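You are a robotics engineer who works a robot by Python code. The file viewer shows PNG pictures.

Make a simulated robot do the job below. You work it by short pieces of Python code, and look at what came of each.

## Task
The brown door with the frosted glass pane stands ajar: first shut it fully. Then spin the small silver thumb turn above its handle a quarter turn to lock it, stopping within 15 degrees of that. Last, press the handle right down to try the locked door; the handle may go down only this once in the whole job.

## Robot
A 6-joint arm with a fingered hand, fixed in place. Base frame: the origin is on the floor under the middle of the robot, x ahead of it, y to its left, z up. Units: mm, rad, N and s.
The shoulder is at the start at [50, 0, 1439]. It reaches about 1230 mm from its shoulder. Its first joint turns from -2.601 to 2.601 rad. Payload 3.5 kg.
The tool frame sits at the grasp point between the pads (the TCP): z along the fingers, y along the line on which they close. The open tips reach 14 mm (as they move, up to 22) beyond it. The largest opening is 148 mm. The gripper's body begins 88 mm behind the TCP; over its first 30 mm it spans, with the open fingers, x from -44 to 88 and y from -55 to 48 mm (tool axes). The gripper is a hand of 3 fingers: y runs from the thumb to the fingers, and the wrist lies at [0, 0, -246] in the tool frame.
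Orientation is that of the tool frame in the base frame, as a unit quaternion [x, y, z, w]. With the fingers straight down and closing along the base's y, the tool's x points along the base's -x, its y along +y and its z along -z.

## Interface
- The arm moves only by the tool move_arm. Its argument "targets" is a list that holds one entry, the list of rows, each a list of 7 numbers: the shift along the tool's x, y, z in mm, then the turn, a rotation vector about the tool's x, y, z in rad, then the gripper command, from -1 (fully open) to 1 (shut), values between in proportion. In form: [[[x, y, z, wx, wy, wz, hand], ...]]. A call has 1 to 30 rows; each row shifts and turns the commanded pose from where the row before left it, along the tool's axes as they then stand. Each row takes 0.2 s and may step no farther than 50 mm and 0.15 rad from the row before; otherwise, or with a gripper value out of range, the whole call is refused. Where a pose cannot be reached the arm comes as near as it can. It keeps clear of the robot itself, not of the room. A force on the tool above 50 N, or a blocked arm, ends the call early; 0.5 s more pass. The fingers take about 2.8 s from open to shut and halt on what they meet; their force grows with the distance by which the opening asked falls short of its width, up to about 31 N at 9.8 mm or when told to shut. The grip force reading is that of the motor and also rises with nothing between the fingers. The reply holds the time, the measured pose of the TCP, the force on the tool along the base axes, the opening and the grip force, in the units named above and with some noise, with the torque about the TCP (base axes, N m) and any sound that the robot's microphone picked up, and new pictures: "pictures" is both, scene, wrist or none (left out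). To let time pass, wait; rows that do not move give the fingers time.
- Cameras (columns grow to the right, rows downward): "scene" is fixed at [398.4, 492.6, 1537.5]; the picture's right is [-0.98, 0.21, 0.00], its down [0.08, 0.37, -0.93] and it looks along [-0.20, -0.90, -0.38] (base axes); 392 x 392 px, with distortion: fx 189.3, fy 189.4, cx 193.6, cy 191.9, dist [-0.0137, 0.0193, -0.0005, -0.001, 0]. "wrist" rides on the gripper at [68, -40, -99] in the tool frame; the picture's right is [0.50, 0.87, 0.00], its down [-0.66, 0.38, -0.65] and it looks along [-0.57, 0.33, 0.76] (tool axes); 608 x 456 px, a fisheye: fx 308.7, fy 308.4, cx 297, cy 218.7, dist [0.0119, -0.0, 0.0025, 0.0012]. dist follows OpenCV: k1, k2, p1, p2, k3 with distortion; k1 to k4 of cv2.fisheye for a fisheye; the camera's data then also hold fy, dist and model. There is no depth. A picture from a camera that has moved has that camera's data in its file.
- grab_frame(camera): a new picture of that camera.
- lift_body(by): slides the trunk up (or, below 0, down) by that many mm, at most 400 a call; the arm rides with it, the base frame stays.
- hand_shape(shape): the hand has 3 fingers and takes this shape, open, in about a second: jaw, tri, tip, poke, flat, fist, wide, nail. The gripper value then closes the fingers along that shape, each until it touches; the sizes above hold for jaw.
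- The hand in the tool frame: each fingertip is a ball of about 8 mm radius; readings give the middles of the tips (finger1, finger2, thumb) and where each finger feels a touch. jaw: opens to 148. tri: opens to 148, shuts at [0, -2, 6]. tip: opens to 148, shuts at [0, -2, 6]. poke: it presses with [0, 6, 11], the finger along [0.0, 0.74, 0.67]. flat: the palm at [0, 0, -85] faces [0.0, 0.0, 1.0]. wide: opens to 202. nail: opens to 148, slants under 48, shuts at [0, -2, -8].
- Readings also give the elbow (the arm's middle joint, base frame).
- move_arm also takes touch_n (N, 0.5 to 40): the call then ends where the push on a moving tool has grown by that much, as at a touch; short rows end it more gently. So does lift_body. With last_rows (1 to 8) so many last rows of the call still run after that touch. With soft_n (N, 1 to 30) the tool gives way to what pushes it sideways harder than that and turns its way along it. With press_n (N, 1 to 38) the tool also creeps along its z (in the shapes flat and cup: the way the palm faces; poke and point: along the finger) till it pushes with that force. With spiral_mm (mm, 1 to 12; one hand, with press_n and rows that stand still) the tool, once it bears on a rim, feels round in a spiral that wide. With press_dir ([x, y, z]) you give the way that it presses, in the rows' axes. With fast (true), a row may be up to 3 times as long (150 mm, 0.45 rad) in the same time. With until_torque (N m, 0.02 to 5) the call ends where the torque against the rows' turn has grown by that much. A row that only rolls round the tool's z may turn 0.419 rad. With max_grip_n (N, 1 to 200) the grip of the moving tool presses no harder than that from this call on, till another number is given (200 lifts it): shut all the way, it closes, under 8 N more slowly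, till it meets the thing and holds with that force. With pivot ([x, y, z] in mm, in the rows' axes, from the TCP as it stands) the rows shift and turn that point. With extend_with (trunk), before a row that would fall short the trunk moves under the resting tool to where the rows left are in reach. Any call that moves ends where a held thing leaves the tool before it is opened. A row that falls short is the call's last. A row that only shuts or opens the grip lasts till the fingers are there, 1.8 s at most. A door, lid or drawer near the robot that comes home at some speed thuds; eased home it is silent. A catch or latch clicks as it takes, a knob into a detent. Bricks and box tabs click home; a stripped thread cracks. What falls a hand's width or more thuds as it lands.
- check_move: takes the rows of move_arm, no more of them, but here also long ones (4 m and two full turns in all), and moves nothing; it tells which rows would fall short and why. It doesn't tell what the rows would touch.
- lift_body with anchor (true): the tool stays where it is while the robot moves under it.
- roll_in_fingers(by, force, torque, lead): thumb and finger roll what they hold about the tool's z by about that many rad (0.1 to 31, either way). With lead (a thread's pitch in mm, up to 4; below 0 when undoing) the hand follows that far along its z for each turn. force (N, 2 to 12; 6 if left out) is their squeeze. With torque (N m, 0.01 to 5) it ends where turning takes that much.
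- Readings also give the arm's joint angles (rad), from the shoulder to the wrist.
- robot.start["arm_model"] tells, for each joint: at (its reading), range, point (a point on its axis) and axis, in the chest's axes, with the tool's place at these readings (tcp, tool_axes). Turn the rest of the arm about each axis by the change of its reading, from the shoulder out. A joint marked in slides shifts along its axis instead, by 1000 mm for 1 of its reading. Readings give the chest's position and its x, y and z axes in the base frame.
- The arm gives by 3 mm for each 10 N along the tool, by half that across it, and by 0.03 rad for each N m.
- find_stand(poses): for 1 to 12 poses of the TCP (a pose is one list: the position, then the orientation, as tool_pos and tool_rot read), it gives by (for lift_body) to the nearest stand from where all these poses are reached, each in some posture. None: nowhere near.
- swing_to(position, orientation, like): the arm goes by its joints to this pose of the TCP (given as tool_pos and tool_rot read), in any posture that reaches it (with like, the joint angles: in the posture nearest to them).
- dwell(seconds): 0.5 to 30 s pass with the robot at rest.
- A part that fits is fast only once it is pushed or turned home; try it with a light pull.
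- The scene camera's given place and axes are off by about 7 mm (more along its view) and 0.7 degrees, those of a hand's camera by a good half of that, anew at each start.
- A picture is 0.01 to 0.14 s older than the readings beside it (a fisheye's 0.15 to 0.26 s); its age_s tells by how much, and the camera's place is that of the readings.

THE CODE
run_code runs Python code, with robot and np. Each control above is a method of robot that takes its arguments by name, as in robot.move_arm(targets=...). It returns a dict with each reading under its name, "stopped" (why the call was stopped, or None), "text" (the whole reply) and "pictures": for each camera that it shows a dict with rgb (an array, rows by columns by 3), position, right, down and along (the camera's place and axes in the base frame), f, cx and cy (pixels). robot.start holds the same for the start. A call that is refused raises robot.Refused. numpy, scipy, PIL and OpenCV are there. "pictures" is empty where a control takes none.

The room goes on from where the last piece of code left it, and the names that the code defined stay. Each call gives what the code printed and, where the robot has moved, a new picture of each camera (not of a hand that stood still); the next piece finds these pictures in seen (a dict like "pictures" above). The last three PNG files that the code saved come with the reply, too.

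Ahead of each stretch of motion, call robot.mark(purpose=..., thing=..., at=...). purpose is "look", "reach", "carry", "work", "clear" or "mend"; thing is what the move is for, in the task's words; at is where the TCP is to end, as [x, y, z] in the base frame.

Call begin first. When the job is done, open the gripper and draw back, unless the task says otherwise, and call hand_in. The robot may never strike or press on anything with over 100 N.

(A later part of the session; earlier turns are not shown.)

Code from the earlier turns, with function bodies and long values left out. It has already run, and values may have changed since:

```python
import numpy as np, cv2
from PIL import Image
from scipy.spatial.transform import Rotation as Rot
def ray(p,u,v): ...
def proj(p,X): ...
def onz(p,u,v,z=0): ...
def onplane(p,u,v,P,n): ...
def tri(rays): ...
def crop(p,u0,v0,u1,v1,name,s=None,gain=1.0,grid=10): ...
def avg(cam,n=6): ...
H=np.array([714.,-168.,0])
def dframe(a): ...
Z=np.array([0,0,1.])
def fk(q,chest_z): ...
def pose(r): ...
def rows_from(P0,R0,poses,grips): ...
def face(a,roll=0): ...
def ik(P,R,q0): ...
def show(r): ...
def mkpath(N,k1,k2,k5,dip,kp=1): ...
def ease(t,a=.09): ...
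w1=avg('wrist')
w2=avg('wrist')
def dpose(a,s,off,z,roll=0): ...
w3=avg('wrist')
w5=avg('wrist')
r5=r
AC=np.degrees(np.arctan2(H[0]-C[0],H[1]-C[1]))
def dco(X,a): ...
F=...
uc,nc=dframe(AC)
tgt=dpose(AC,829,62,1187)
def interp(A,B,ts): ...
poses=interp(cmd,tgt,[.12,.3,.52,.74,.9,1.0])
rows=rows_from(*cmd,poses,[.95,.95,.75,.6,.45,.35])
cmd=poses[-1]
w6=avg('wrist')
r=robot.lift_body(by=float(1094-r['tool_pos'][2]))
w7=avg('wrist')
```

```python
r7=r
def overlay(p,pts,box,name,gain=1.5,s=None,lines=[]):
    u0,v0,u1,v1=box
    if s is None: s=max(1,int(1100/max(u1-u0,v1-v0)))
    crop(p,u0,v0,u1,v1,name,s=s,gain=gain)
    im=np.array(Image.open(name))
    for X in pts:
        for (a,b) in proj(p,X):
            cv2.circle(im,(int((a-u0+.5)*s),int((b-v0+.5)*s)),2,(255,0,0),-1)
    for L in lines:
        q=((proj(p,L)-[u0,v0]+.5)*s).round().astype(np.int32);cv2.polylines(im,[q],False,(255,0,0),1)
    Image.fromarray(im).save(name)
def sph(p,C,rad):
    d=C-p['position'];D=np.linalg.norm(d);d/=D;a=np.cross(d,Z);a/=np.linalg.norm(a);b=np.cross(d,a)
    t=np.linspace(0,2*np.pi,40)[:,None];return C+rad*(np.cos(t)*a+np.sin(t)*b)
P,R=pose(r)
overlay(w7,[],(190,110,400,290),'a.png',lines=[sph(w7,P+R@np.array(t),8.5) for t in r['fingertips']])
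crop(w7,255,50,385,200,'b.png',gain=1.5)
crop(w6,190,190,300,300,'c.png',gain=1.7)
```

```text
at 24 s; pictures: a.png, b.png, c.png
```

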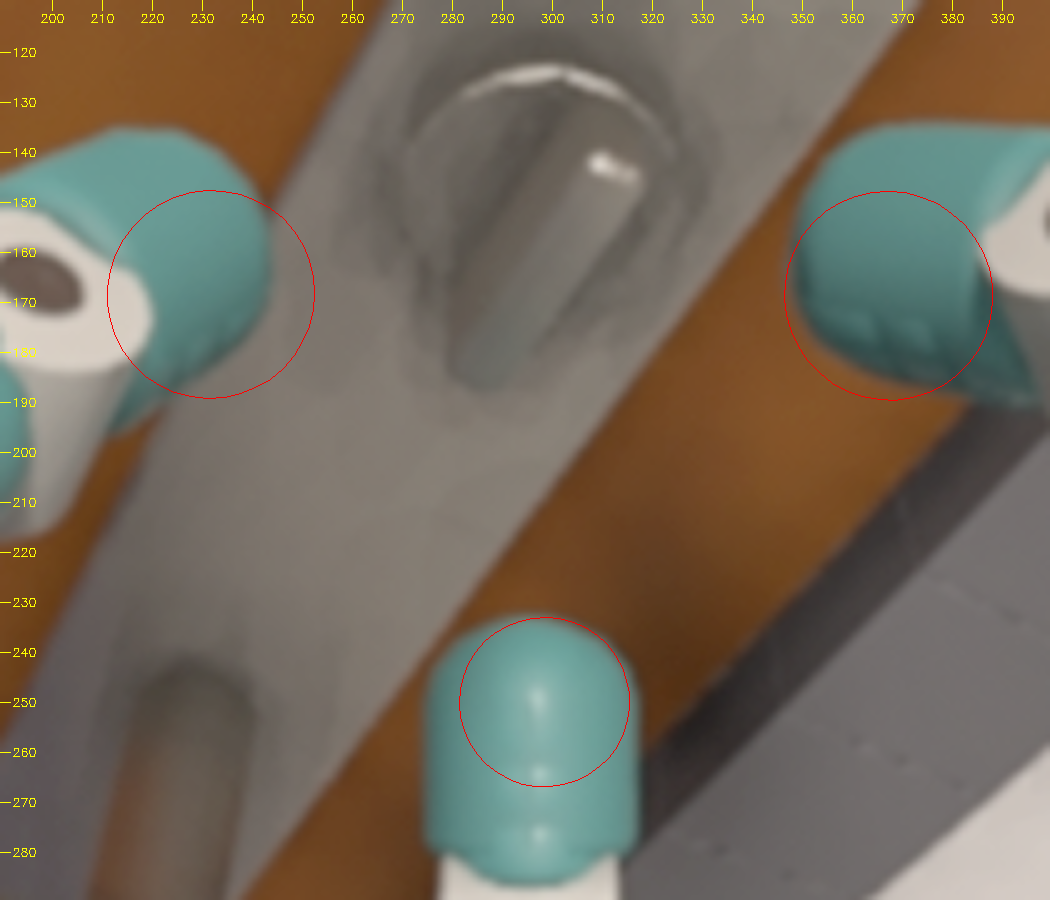

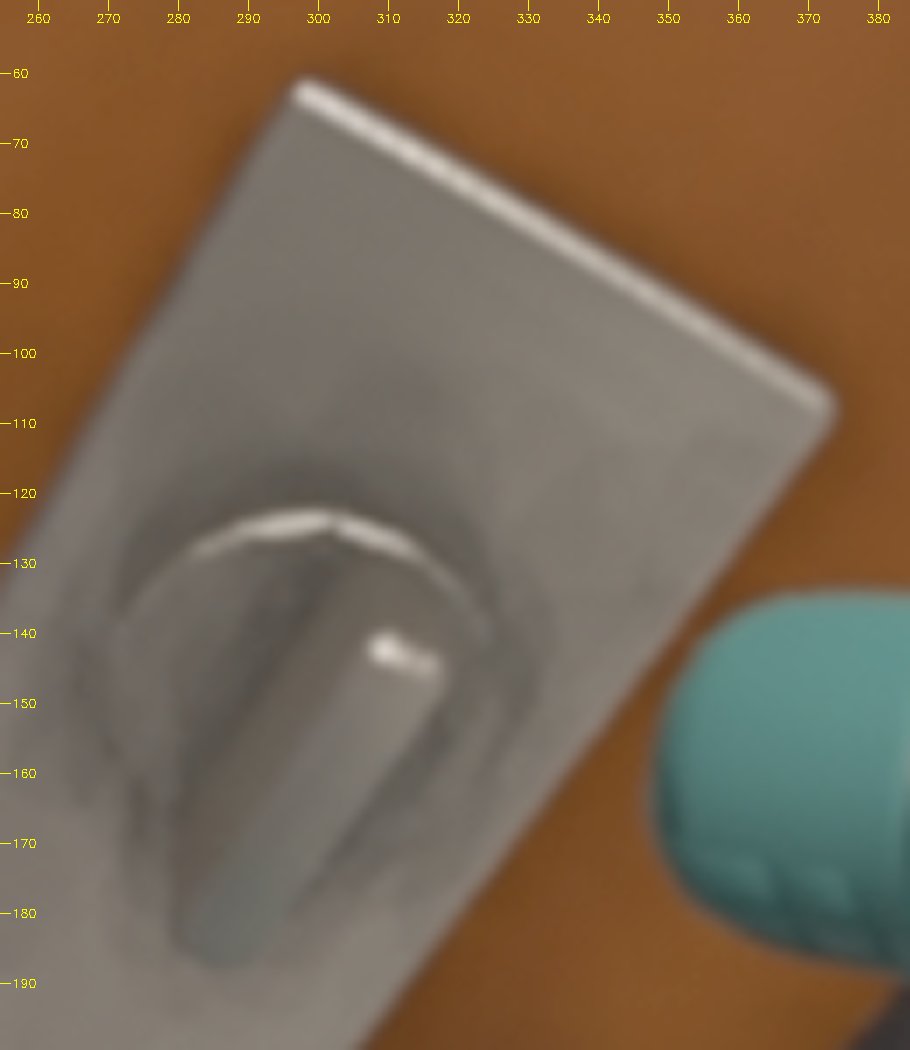

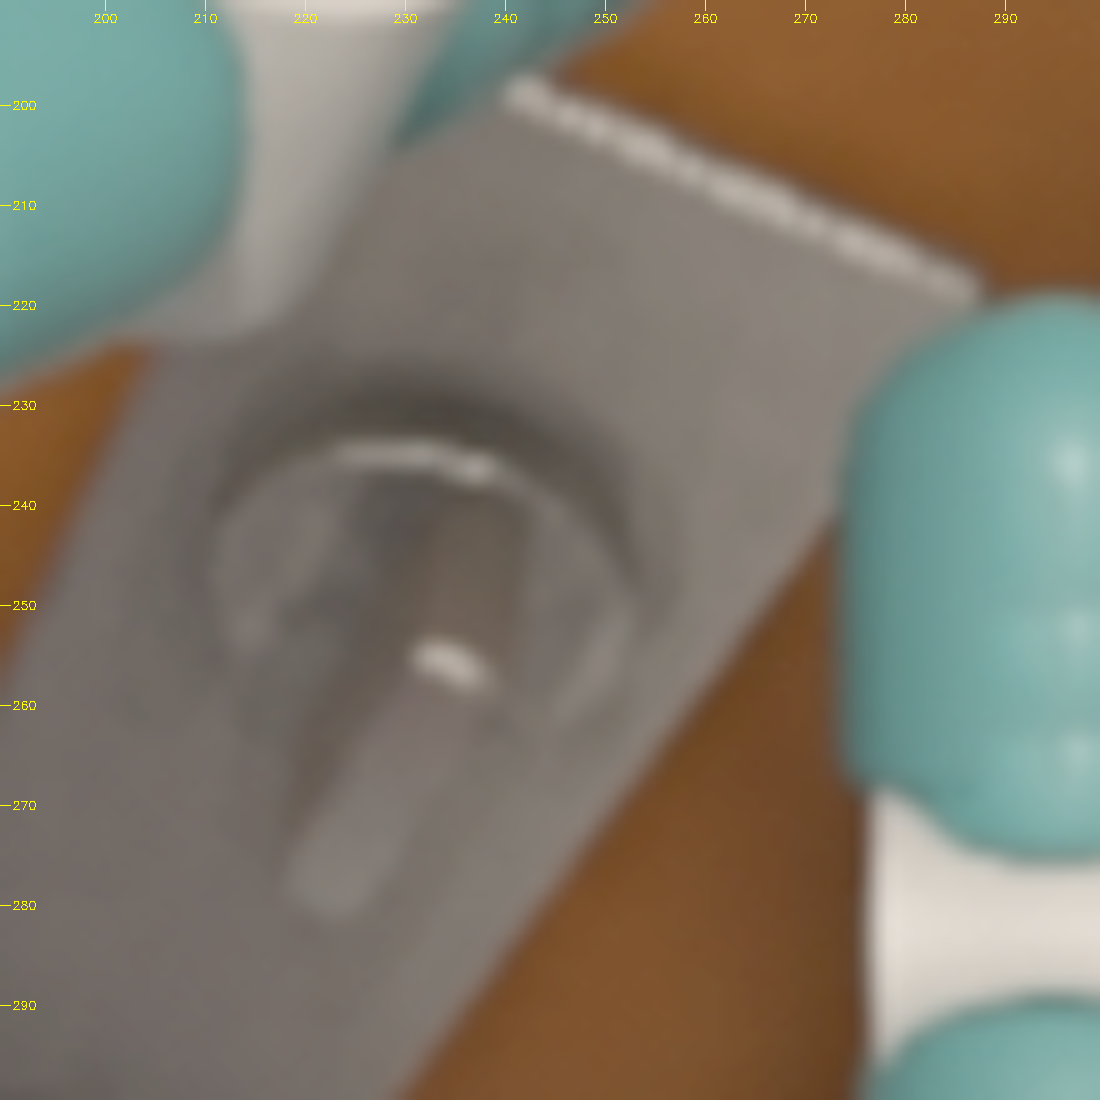

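```python
P2=np.array([223.6,-831.5,1187.2]);R2=Rot.from_quat([0.684,-0.181,0.684,0.178]).as_matrix()
tips_open=[[70.8,40.7,5.4],[-71.5,40.5,6.0],[-0.1,-81.5,6.2]]
camT=dict(w7);camT['position']=np.array([68,-40,-99.])
# camera in the tool frame, from the start readings
Ps,Rs=pose(robot.start);ws=robot.start['pictures']['wrist']
print(Rs.T@(ws['position']-Ps),Rs.T@ws['right'],Rs.T@ws['down'],Rs.T@ws['along'])
overlay(w2,[],(50,70,540,350),'a.png',lines=[sph(w2,P2+R2@np.array(t),9) for t in tips_open],s=3)
P5,R5=pose(r5)
overlay(w5,[],(220,140,380,270),'b.png',lines=[sph(w5,P5+R5@np.array(t),9) for t in r5['fingertips']])
G={'top near':[(w5,222.8,250.5),(w6,240.8,198.6),(w7,296.7,62.6)],
 'top far':[(w6,287.3,219),(w7,373.7,107.7)],
 'wing top front':[(w5,238.5,325),(w6,234.7,256.2),(w7,312.5,143.6)],
 'wing bot front':[(w6,222.3,280),(w7,285.3,186.3)],
 'rose top':[(w5,240.5,299),(w6,237.3,236.2),(w7,307.5,126)]}
for k,v in G.items():
    X,e=tri([ray(*a) for a in v]);print(k,dco(X,AC),np.round(e,2),'tool',R.T@(X-P))
print(dco(P,AC))
```

```text
[ 69.823 -37.24  -98.76 ] [ 0.502  0.865 -0.   ] [-0.654  0.38  -0.655] [-0.566  0.329  0.756]
top near [ 807.712    6.405 1135.902] [4.02 7.78 3.76] tool [ 41.543 -20.91   54.409]
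top far [ 850.174    5.98  1135.868] [0.62 0.62] tool [41.257 21.552 54.823]
wing top front [ 826.589   31.105 1110.763] [0.51 0.84 0.35] tool [16.239 -2.19  29.758]
wing bot front [ 827.792   30.65  1082.631] [0.16 0.16] tool [-11.898  -1.154  30.272]
rose top [ 825.028   13.804 1111.079] [0.71 0.54 0.47] tool [16.602 -3.744 47.058]
[ 828.884   60.896 1094.6  ]
at 24 s; pictures: a.png, b.png
```

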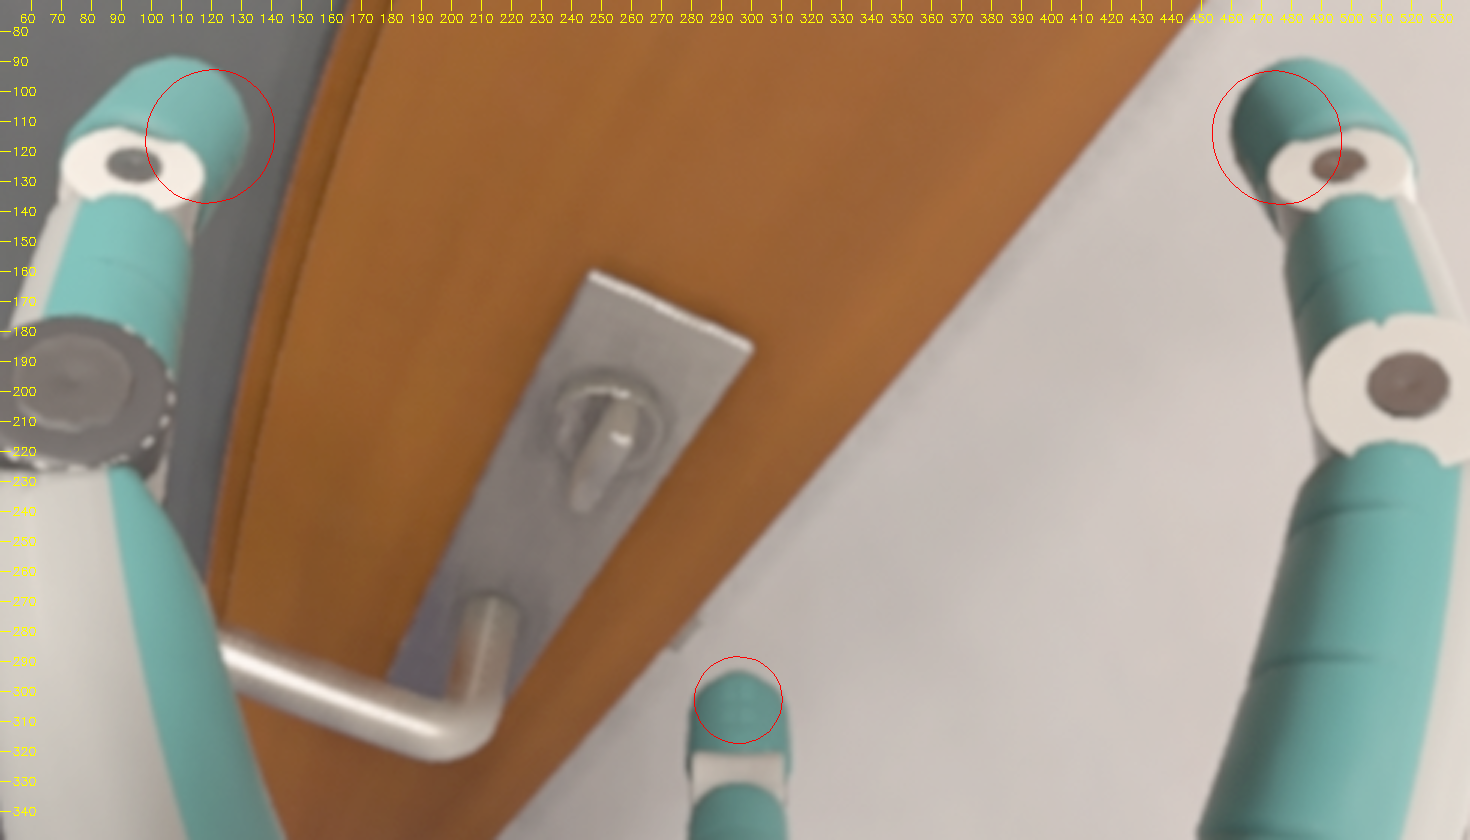

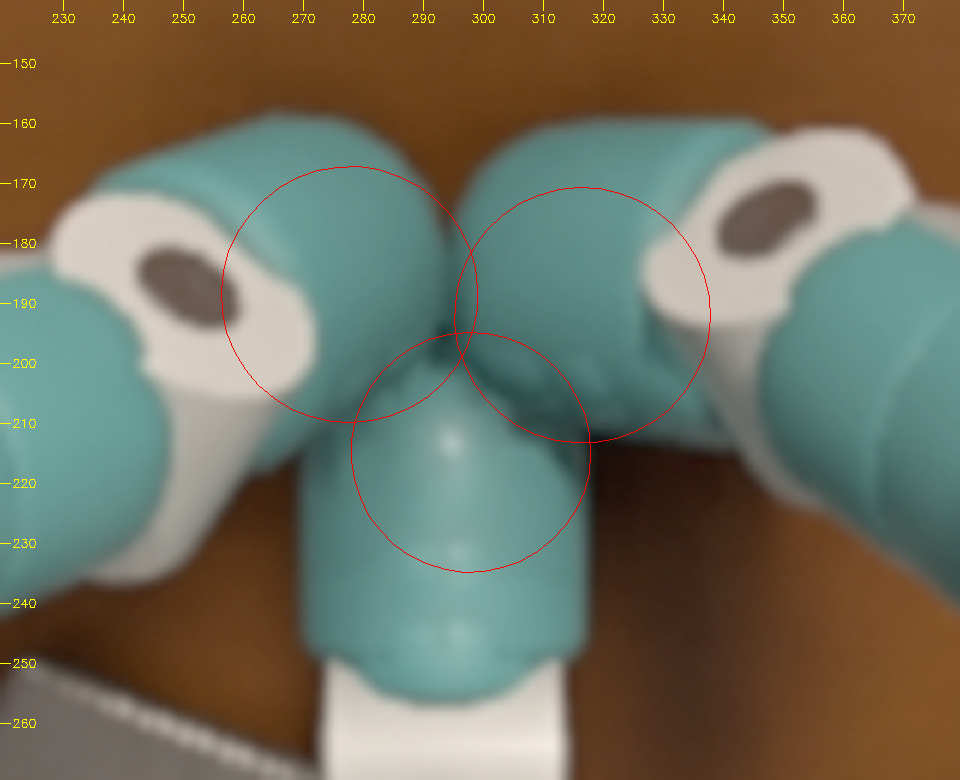

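```python
print(R.T@(w7['position']-P))
# commanded pose now: same as before, at the new trunk height
cmd=(cmd[0]+Z*(1094.6-1187)+Z*0.5,cmd[1])
tgt=dpose(AC,830.3,30,cmd[0][2])
poses=interp(cmd,tgt,[.15,.38,.62,.83,.96,1.0])
rows=rows_from(*cmd,poses,[.35,.42,.5,.55,.6,.65])+[[0,0,0,0,0,0,1.0]]
print(np.array(rows))
r=robot.move_arm(targets=[rows],max_grip_n=25);show(r);cmd=poses[-1]
w8=avg('wrist')
crop(w8,200,100,400,290,'a.png',gain=1.6)
```

```text
[ 69.134 -40.839 -99.44 ]
[[ 0.     0.195  4.8    0.     0.     0.     0.35 ]
 [ 0.     0.299  7.36   0.     0.     0.     0.42 ]
 [ 0.     0.312  7.68  -0.     0.     0.     0.5  ]
 [ 0.     0.273  6.72   0.     0.     0.     0.55 ]
 [ 0.     0.169  4.16   0.     0.     0.     0.6  ]
 [ 0.     0.052  1.28   0.     0.     0.     0.65 ]
 [ 0.     0.     0.     0.     0.     0.     1.   ]]
t: 26.6
tool_pos: [478.2, -967.6, 1095.1]
tool_rot: [0.702, -0.085, 0.701, 0.088]
wrist_force: [-12.1, -1.6, 0.6]
wrist_torque: [0.01, 0.02, -0.01]
finger_gap: 21.6
grasp_force: 19.3
shape: jaw
fingertips: [[6.0, 6.4, -0.4], [-6.3, 6.5, 1.8], [-0.5, -8.3, -1.6]]
touch: [-, -, [0.3, -6.1, 6.2]]
joint angles: [1.361, 0.0, 0.244, 0.244, 1.569, -1.115, -0.005]
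joints allow a turn about the tool's z of: [2.967, -2.967]
chest position: [-1.3, 0.1, 1095.2]
at 27 s; pictures: scene, wrist, a.png
```

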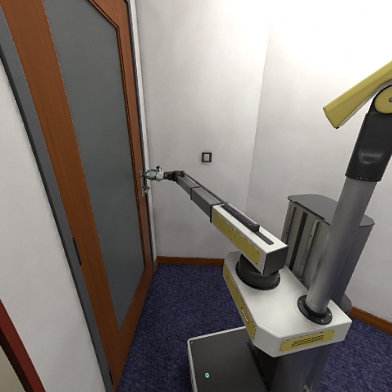

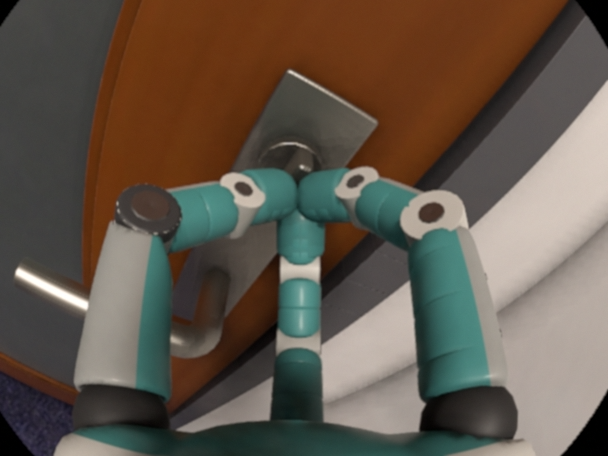

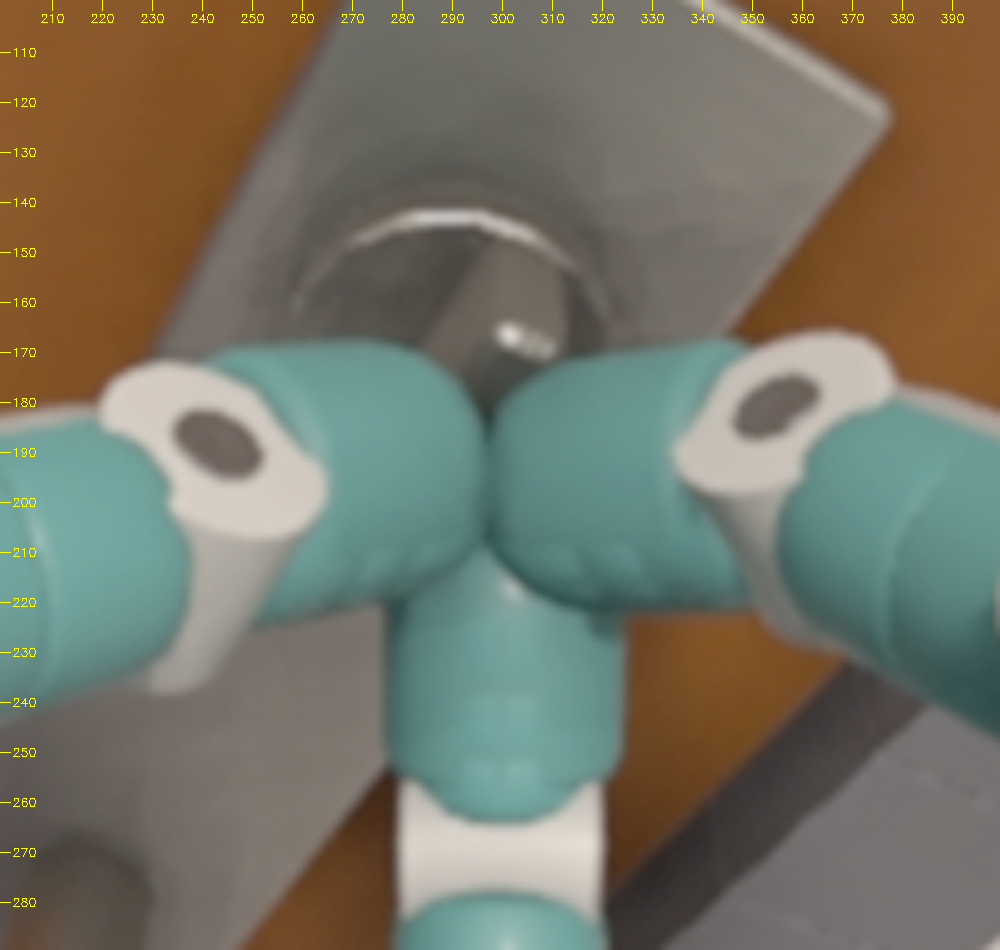

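```python
r8=r
P,R=pose(r);print(dco(P,AC),dco(P+R@np.array(r['touch'][2] if not isinstance(r['touch'],str) else [0.3,-6.1,6.2]),AC))
G={'top near':[(w6,240.8,198.6),(w7,296.7,62.6)],
 'top far':[(w6,287.3,219),(w7,373.7,107.7),(w8,377.5,122.5)],
 'wing top front':[(w5,238.5,325),(w6,234.7,256.2),(w7,312.5,143.6),(w8,304.7,168)]}
for k,v in G.items():
    X,e=tri([ray(*a) for a in v]);print(k,dco(X,AC),np.round(e,2))
print(dco(onplane(w8,304.7,168,H+nc*29.4,nc),AC),dco(onplane(w7,312.5,143.6,H+nc*29.4,nc),AC),dco(onplane(w7,285.3,186.3,H+nc*29.4,nc),AC))
def W(s,nn,z,a=None):
    u,n=dframe(AC if a is None else a);return H+s*u+nn*n+Z*z
def wing(s0,z0,n0,n1,L=15,T=3.5,ang=0):
    c,s_=np.cos(ang),np.sin(ang)
    cs=[(-T,-L),(T,-L),(T,L),(-T,L),(-T,-L)]
    cs=[(a*c+b*s_,-a*s_+b*c) for a,b in cs]
    return [np.array([W(s0+a,nn,z0+b) for a,b in cs]) for nn in (n0,n1)]+[np.array([W(s0+a,nn,z0+b) for nn in (n0,n1)]) for a,b in cs]
def circ(s0,z0,nn,rad):
    return np.array([W(s0+rad*np.cos(t),nn,z0+rad*np.sin(t)) for t in np.linspace(0,6.284,50)])
L=wing(827.7,1095.6,12,30.5)+[circ(827.7,1095.6,12,15)]
overlay(w7,[],(255,105,345,200),'a.png',lines=L)
overlay(w6,[],(195,215,275,295),'b.png',lines=L,gain=1.7)
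overlay(w8,[],(245,125,345,200),'c.png',lines=L,gain=1.7)
```

```text
[ 832.884   35.579 1095.1  ] [ 826.791   29.371 1095.368]
top near [ 809.73     6.41  1136.031] [5.77 5.77]
top far [ 850.826    6.255 1135.68 ] [1.33 0.2  1.45]
wing top front [ 827.084   30.973 1110.37 ] [0.13 1.28 0.17 1.29]
[ 828.936   29.4   1109.042] [ 827.445   29.4   1109.867] [ 828.351   29.4   1081.818]
at 27 s; pictures: a.png, b.png, c.png
```

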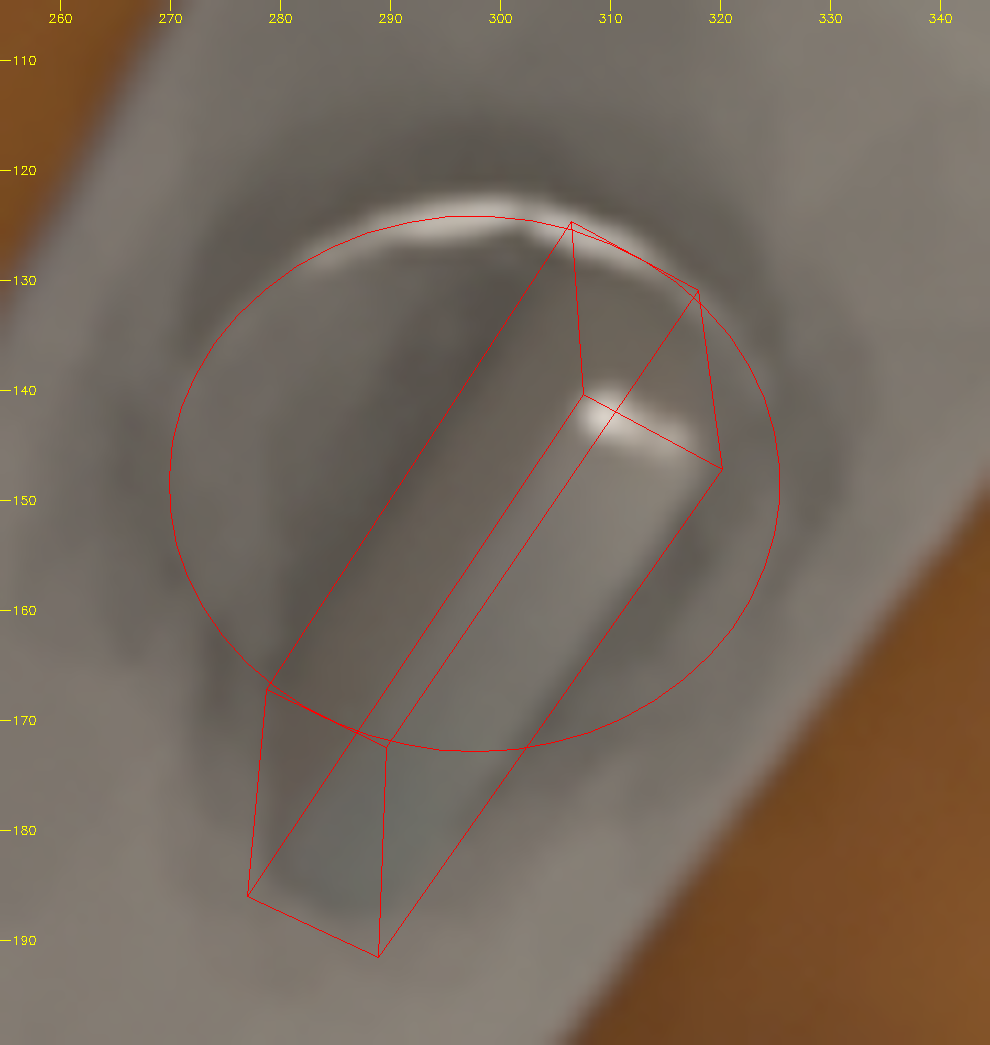

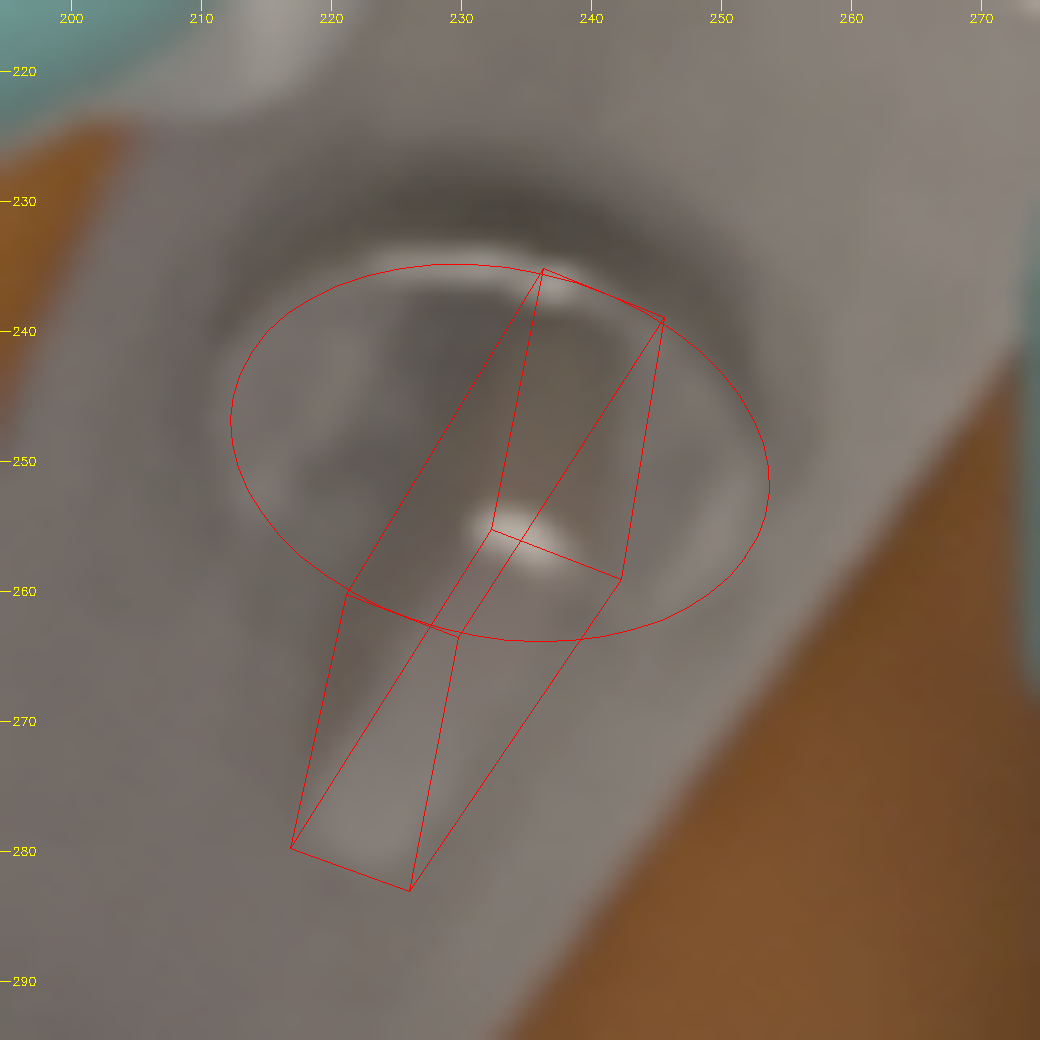

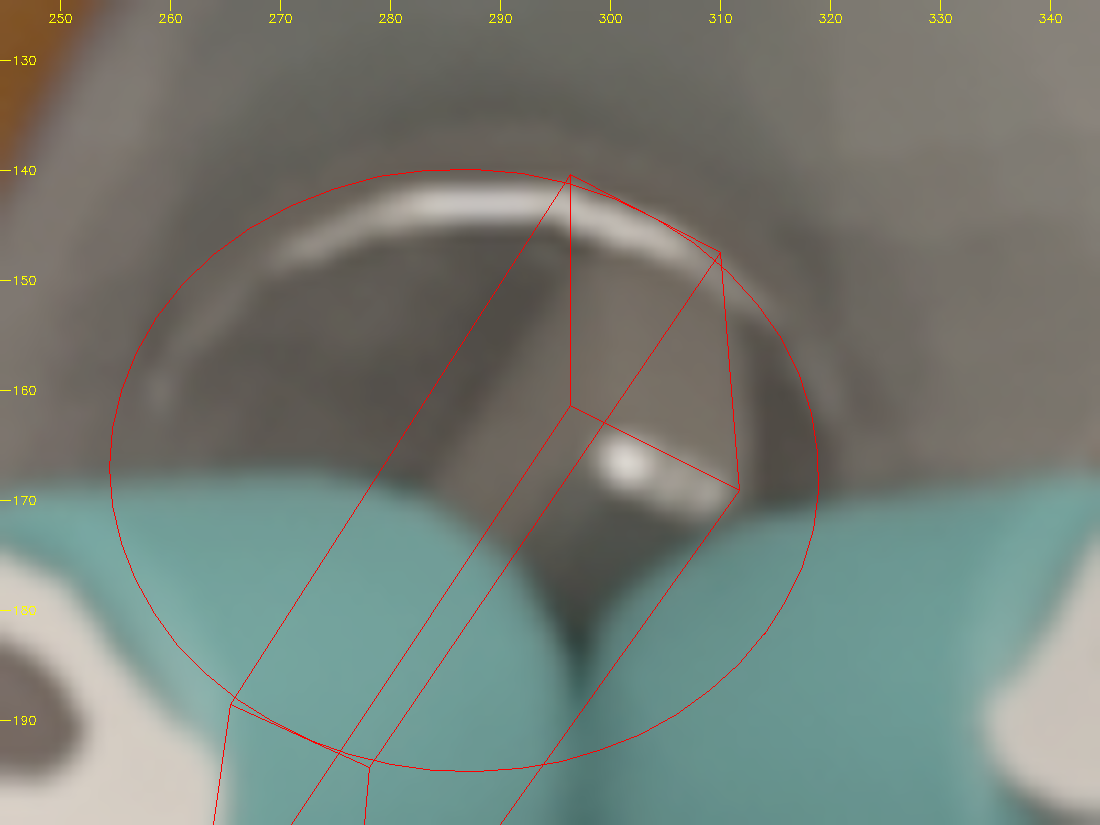

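```python
robot.mark(purpose='mend',thing='small silver thumb turn',at=[float(x) for x in dpose(AC,833,26,1095)[0]])
zc=cmd[0][2]
poses=[dpose(AC,831,36,zc),dpose(AC,832,39,zc),dpose(AC,833,40,zc),dpose(AC,833,40,zc)]
rows=rows_from(*cmd,poses,[.8,.6,.5,.5])
r=robot.move_arm(targets=[rows]);show(r);cmd=poses[-1]
if r['finger_gap']>30:
    poses=[dpose(AC,833,x,zc) for x in (37,33,29.5,27,26)]
    r=robot.move_arm(targets=[rows_from(*cmd,poses,.5)],touch_n=6);show(r);cmd=poses[-1]
print(dco(pose(r)[0],AC))
w9=avg('wrist')
overlay(w9,[],(200,100,400,290),'a.png',lines=L,gain=1.6)
```

```text
t: 28.0
tool_pos: [472.8, -966.6, 1094.4]
tool_rot: [0.703, -0.084, 0.701, 0.087]
wrist_force: [-1.1, 0.3, -0.2]
wrist_torque: [-0.01, 0.02, 0.02]
finger_gap: 38.4
grasp_force: 0.1
shape: jaw
fingertips: [[24.2, 14.2, 5.6], [-24.7, 13.9, 6.6], [0.2, -25.7, 5.7]]
joint angles: [1.37, 0.0, 0.243, 0.243, 1.567, -1.126, -0.003]
joints allow a turn about the tool's z of: [2.967, -2.967]
chest position: [0.2, 0.6, 1094.9]
t: 29.4
tool_pos: [487.7, -969.7, 1095.1]
tool_rot: [0.702, -0.084, 0.702, 0.088]
wrist_force: [0.2, -0.3, 0.3]
wrist_torque: [0.0, -0.04, -0.01]
finger_gap: 38.0
grasp_force: 0.0
shape: jaw
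fingertips: [[22.4, 14.3, 6.4], [-24.7, 13.9, 6.6], [0.2, -25.7, 5.7]]
joint angles: [1.354, 0.0, 0.246, 0.246, 1.571, -1.112, -0.005]
joints allow a turn about the tool's z of: [2.967, -2.967]
chest position: [0.3, 0.6, 1094.9]
[ 832.626   25.853 1095.1  ]
at 29 s; pictures: scene, wrist, a.png
```

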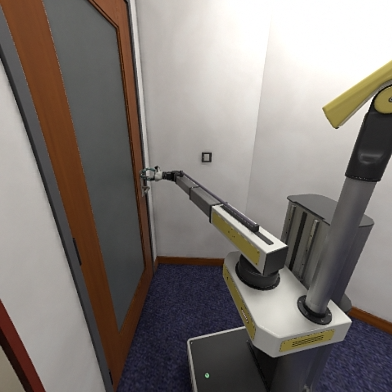

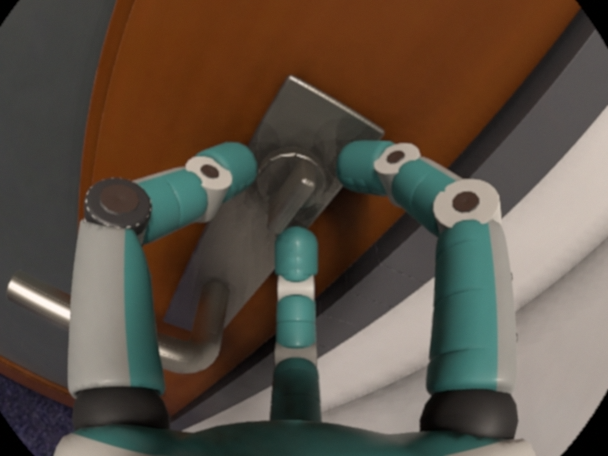

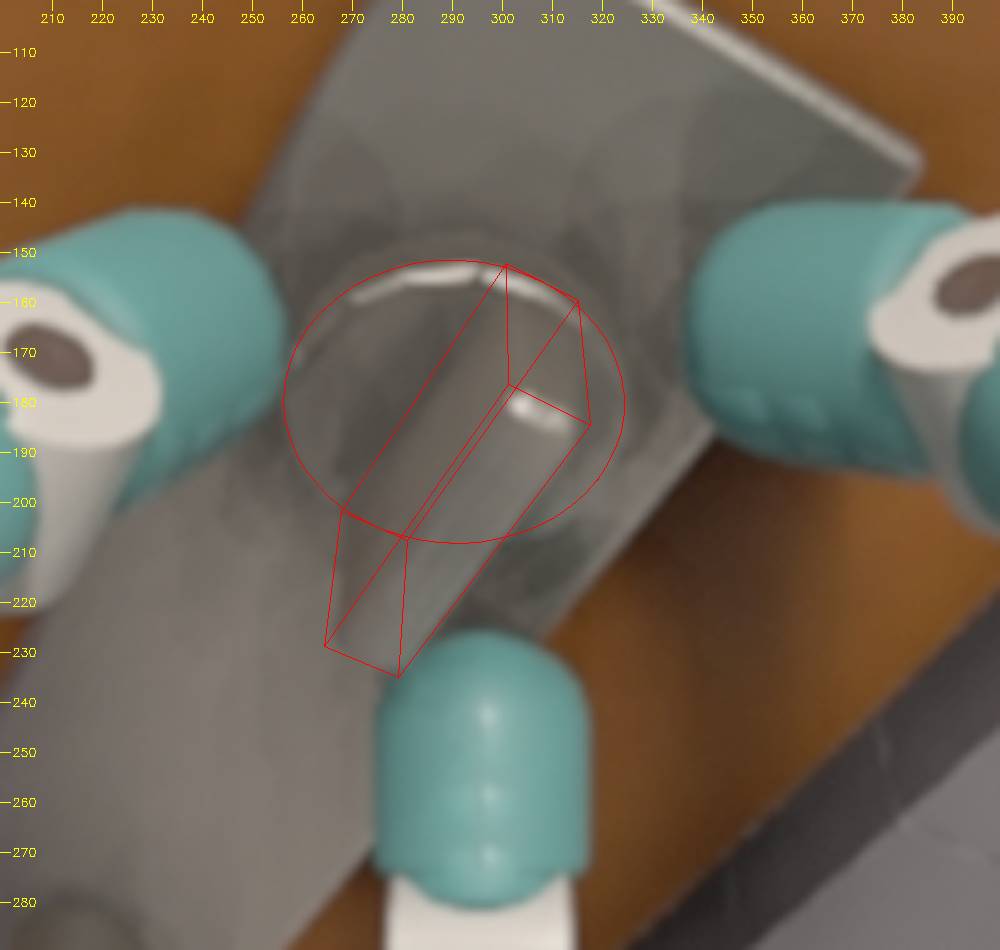

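```python
r=robot.move_arm(targets=[[[0,0,0,0,0,0,1.0]]],max_grip_n=7);show(r)
print(dco(pose(r)[0],AC))
w10=avg('wrist')
overlay(w10,[],(200,100,400,290),'a.png',lines=L,gain=1.6)
```

```text
t: 30.5
tool_pos: [487.3, -969.5, 1095.2]
tool_rot: [0.702, -0.084, 0.702, 0.087]
wrist_force: [0.8, 1.6, 0.4]
mean force: [-0.48, 0.57, 0.04]
wrist_torque: [0.0, -0.02, 0.02]
finger_gap: 24.0
grasp_force: 4.9
shape: jaw
fingertips: [[16.1, 9.0, 6.3], [-16.8, 10.1, 5.8], [-0.1, -21.2, 6.3]]
touch: [[11.4, 5.5, 8.5], [-11.2, 5.9, 7.9], [-0.3, -16.3, 8.3]]
joint angles: [1.354, 0.0, 0.246, 0.246, 1.571, -1.112, -0.005]
joints allow a turn about the tool's z of: [2.967, -2.967]
chest position: [0.2, 0.6, 1094.9]
[ 832.529   26.29  1095.2  ]
at 31 s; pictures: scene, wrist, a.png
```

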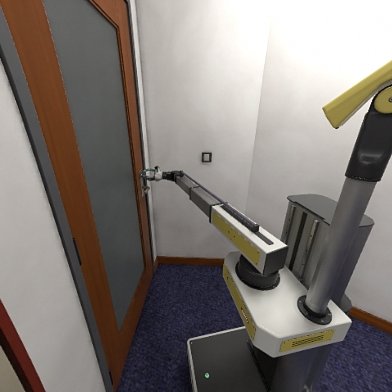

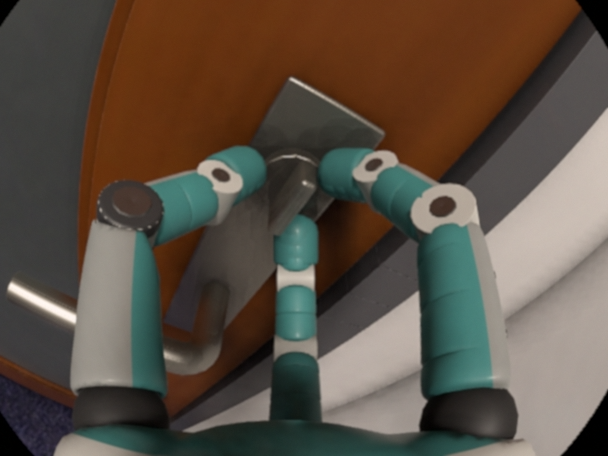

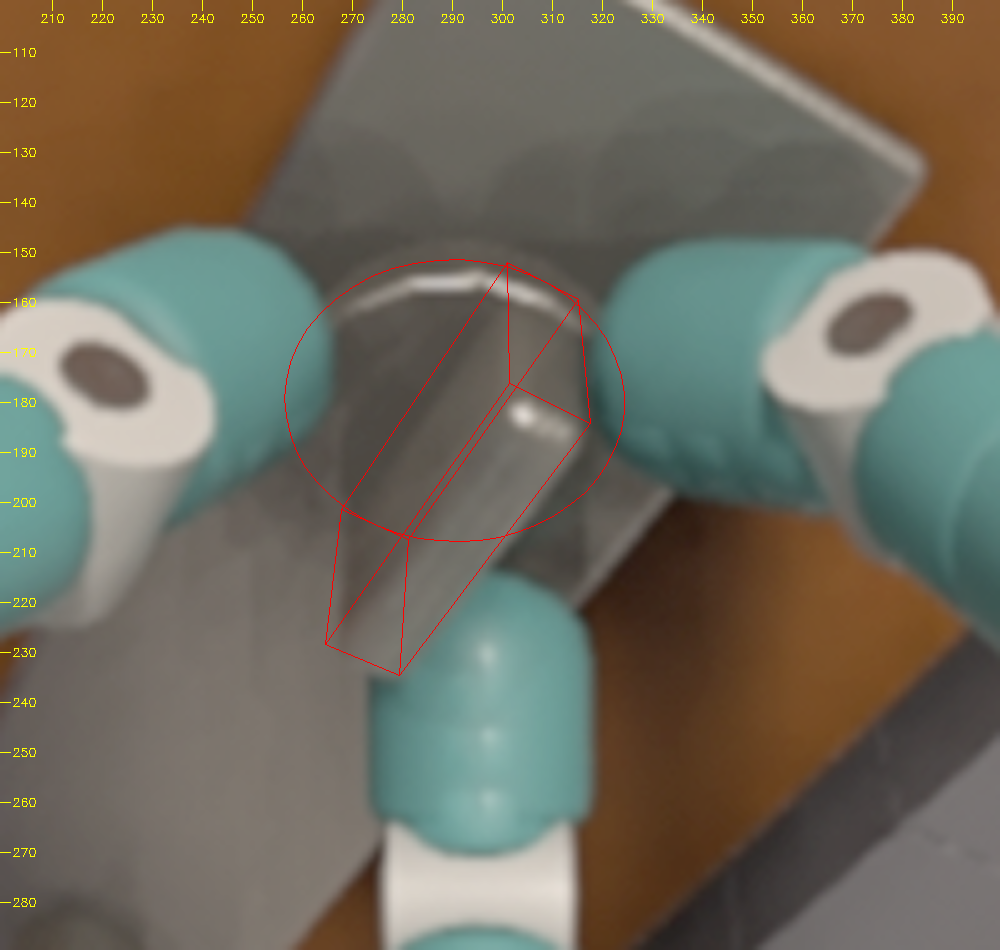

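```python
Pg,Rg=cmd
piv_t=np.array([0,-3.0,6.]);piv_w=Pg+Rg@piv_t;wz=(Pg+Rg@np.array([0,0,-246.]))[2]
def level(pw,pt,R,wz):
    # tilt the tool a little about the level axis so that the wrist stays at the trunk's height
    for i in range(5):
        wr_=pw+R@(np.array([0,0,-246.])-pt);ax=np.cross(R[:,2],Z);ax/=np.linalg.norm(ax)
        R=Rot.from_rotvec(ax*(wr_[2]-wz)/(246+pt[2])).as_matrix()@R
    return pw-R@pt,R
def turn_pose(a): return level(piv_w,piv_t,Rg@Rot.from_rotvec([0,0,a]).as_matrix(),wz)
p,R_=turn_pose(np.pi/2);print(dco(p,AC),(p+R_@np.array([0,0,-246.]))[2],wz)
robot.mark(purpose='work',thing='small silver thumb turn',at=[float(x) for x in p])
poses=[turn_pose(a) for a in (.04,.1,.17,.24,.31,.38)]
r=robot.move_arm(targets=[rows_from(*cmd,poses,1.0)],until_torque=0.25,max_grip_n=9);show(r);print(r['stopped'])
def roll_of(r):
    R=pose(r)[1];return np.arctan2(R[:,0]@uc,R[:,0]@Z)
def tz(r): return pose(r)[1].T@np.array(r['wrist_torque']),pose(r)[1].T@np.array(r['wrist_force'])
print('roll',roll_of(r),tz(r))
w11=avg('wrist')
overlay(w11,[],(200,100,400,290),'a.png',lines=wing(827.7,1095.3,12,30.5,L=14.5,ang=roll_of(r)),gain=1.6)
```

```text
[ 830.      26.035 1092.172] 1095.1 1095.1
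t: 32.1
tool_pos: [488.4, -968.7, 1094.0]
tool_rot: [0.676, -0.213, 0.704, -0.048]
wrist_force: [0.3, 2.3, 0.9]
wrist_torque: [-0.04, -0.02, 0.01]
finger_gap: 23.8
grasp_force: 9.2
shape: jaw
fingertips: [[15.7, 9.2, 5.0], [-14.8, 10.0, 5.4], [0.3, -20.6, 6.6]]
touch: [[11.9, 6.5, 7.5], [-11.3, 7.2, 8.3], [-0.2, -15.2, 8.0]]
joint angles: [1.354, 0.0, 0.246, 0.246, 1.566, -1.117, 0.375]
joints allow a turn about the tool's z of: [2.618, -3.316]
chest position: [0.1, 0.7, 1094.8]
None
roll 0.37328672721412515 (array([ 0.02 ,  0.023, -0.034]), array([-0.004, -2.475, -0.253]))
at 32 s; pictures: scene, wrist, a.png
```

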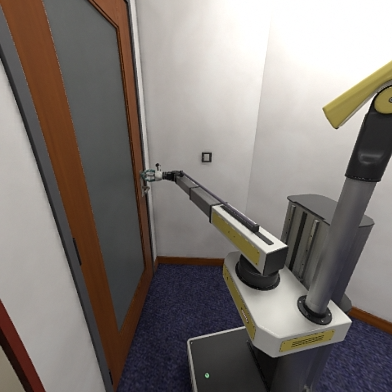

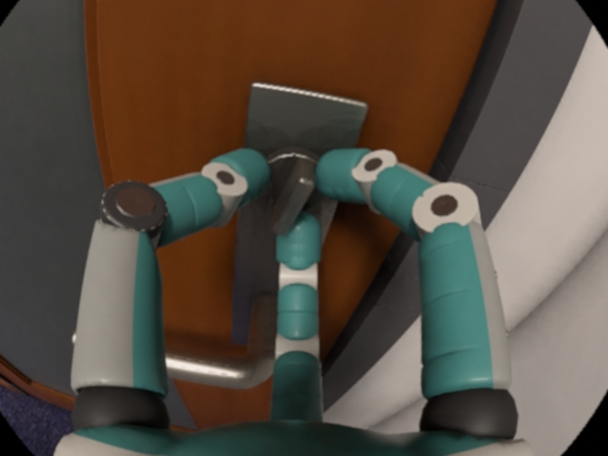

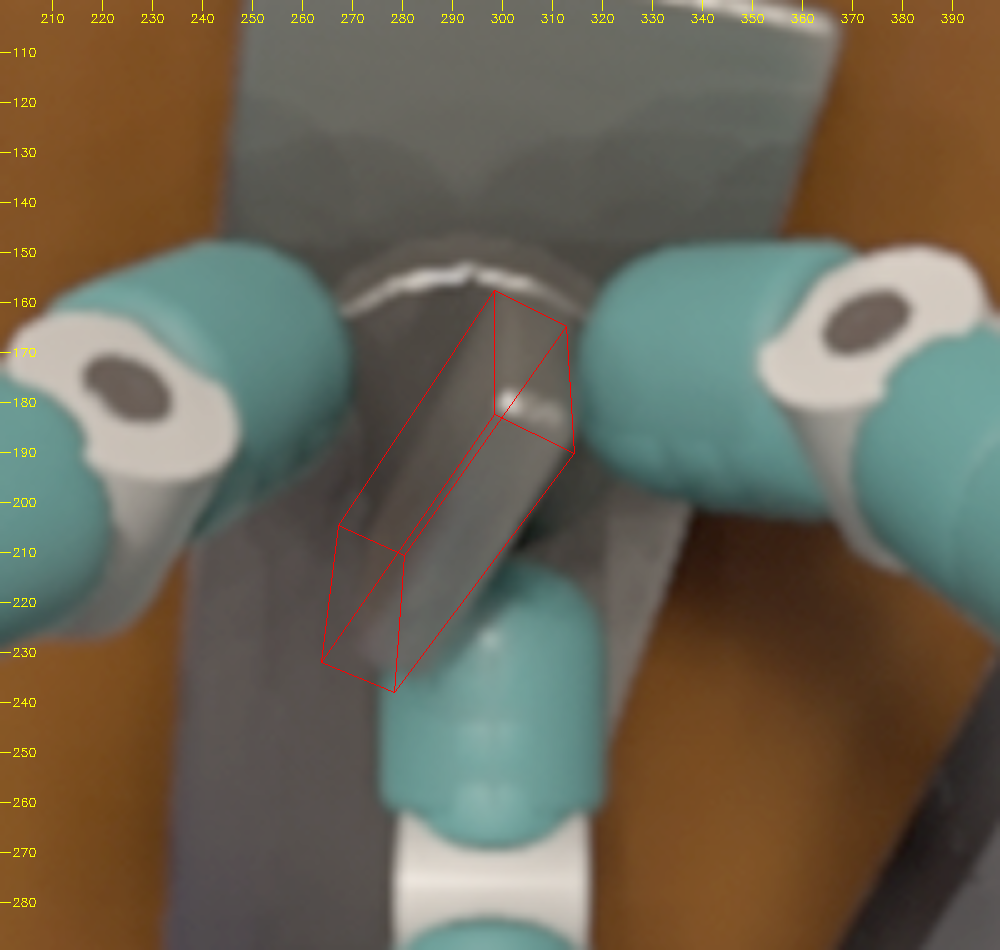

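```python
cmd=poses[-1]
poses=[turn_pose(a) for a in (.45,.56,.68,.8,.92,1.04,1.16,1.28,1.39,1.49,1.57,1.63,1.66)]
r=robot.move_arm(targets=[rows_from(*cmd,poses,1.0)],until_torque=0.25);show(r);print(r['stopped'])
print('roll',roll_of(r),tz(r))
w12=avg('wrist')
overlay(w12,[],(200,100,400,290),'a.png',lines=wing(827.7,1095.3,12,30.5,L=14.5,ang=np.pi/2),gain=1.6)
```

```text
t: 35.0
tool_pos: [487.7, -965.9, 1092.5]
tool_rot: [-0.413, 0.578, -0.534, 0.458]
wrist_force: [-3.8, 1.1, 2.2]
wrist_torque: [-0.07, -0.02, 0.0]
finger_gap: 22.1
grasp_force: 4.9
shape: jaw
fingertips: [[14.8, 9.4, 5.6], [-14.4, 9.2, 6.1], [0.3, -20.4, 5.4]]
touch: [[10.8, 6.4, 8.0], [-12.1, 4.2, 6.9], [-0.2, -16.1, 8.7]]
joint angles: [1.354, 0.0, 0.244, 0.244, 1.559, -1.11, 1.663]
joints allow a turn about the tool's z of: [1.222, -4.538]
chest position: [-0.2, 0.8, 1094.6]
None
roll 1.6593137595283096 (array([ 0.036, -0.003, -0.063]), array([-0.35 , -2.139, -3.974]))
at 35 s; pictures: scene, wrist, a.png
```

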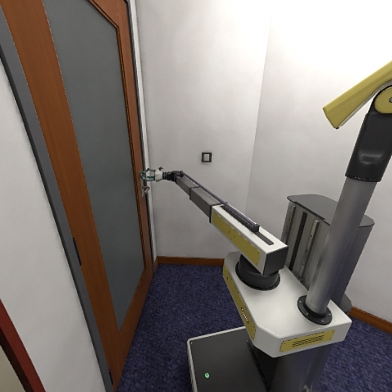

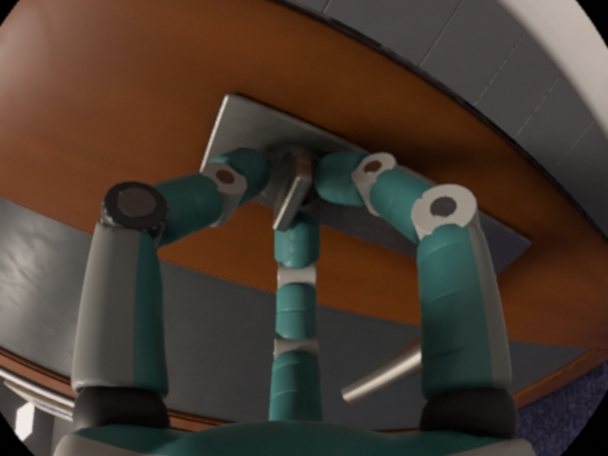

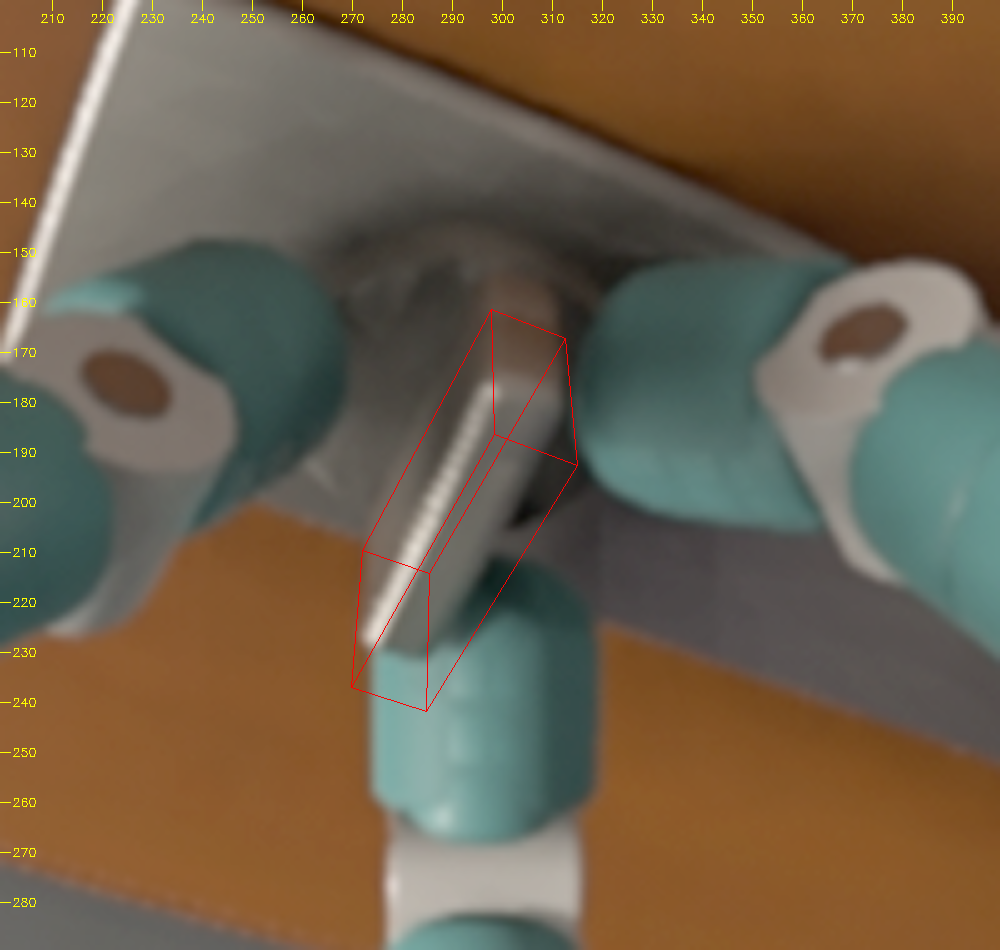

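```python
def ang_of(p,a,b,nn):
    A=dco(onplane(p,*a,H+nc*nn,nc),AC);B=dco(onplane(p,*b,H+nc*nn,nc),AC);d=A-B
    return np.degrees(np.arctan2(d[0],d[2])),np.hypot(d[0],d[2]),(A+B)/2
print('wing now',ang_of(w12,(298,176.5),(273.7,227.5),30))
print('plate top',ang_of(w12,(224.5,100),(201,168),5))
print('wing at start',ang_of(w7,(312.5,143.6),(285.3,186.3),30), ang_of(w9,(308,182),(274.5,230),30))
crop(w12,250,140,340,245,'a.png',gain=1.6)
crop(seen['scene'],125,150,185,210,'b.png',gain=1.4)
```

```text
wing now (np.float64(86.88700926668317), np.float64(27.30178439459743), array([ 832.202,   30.   , 1099.852]))
plate top (np.float64(90.426160148655), np.float64(35.824753176150665), array([ 835.272,    5.   , 1136.647]))
wing at start (np.float64(-1.8505919975597027), np.float64(27.934589845008485), array([ 827.713,   30.   , 1096.154])) (np.float64(-1.1674793209153114), np.float64(27.747904242432803), array([ 828.111,   30.   , 1095.596]))
at 35 s; pictures: a.png, b.png
```

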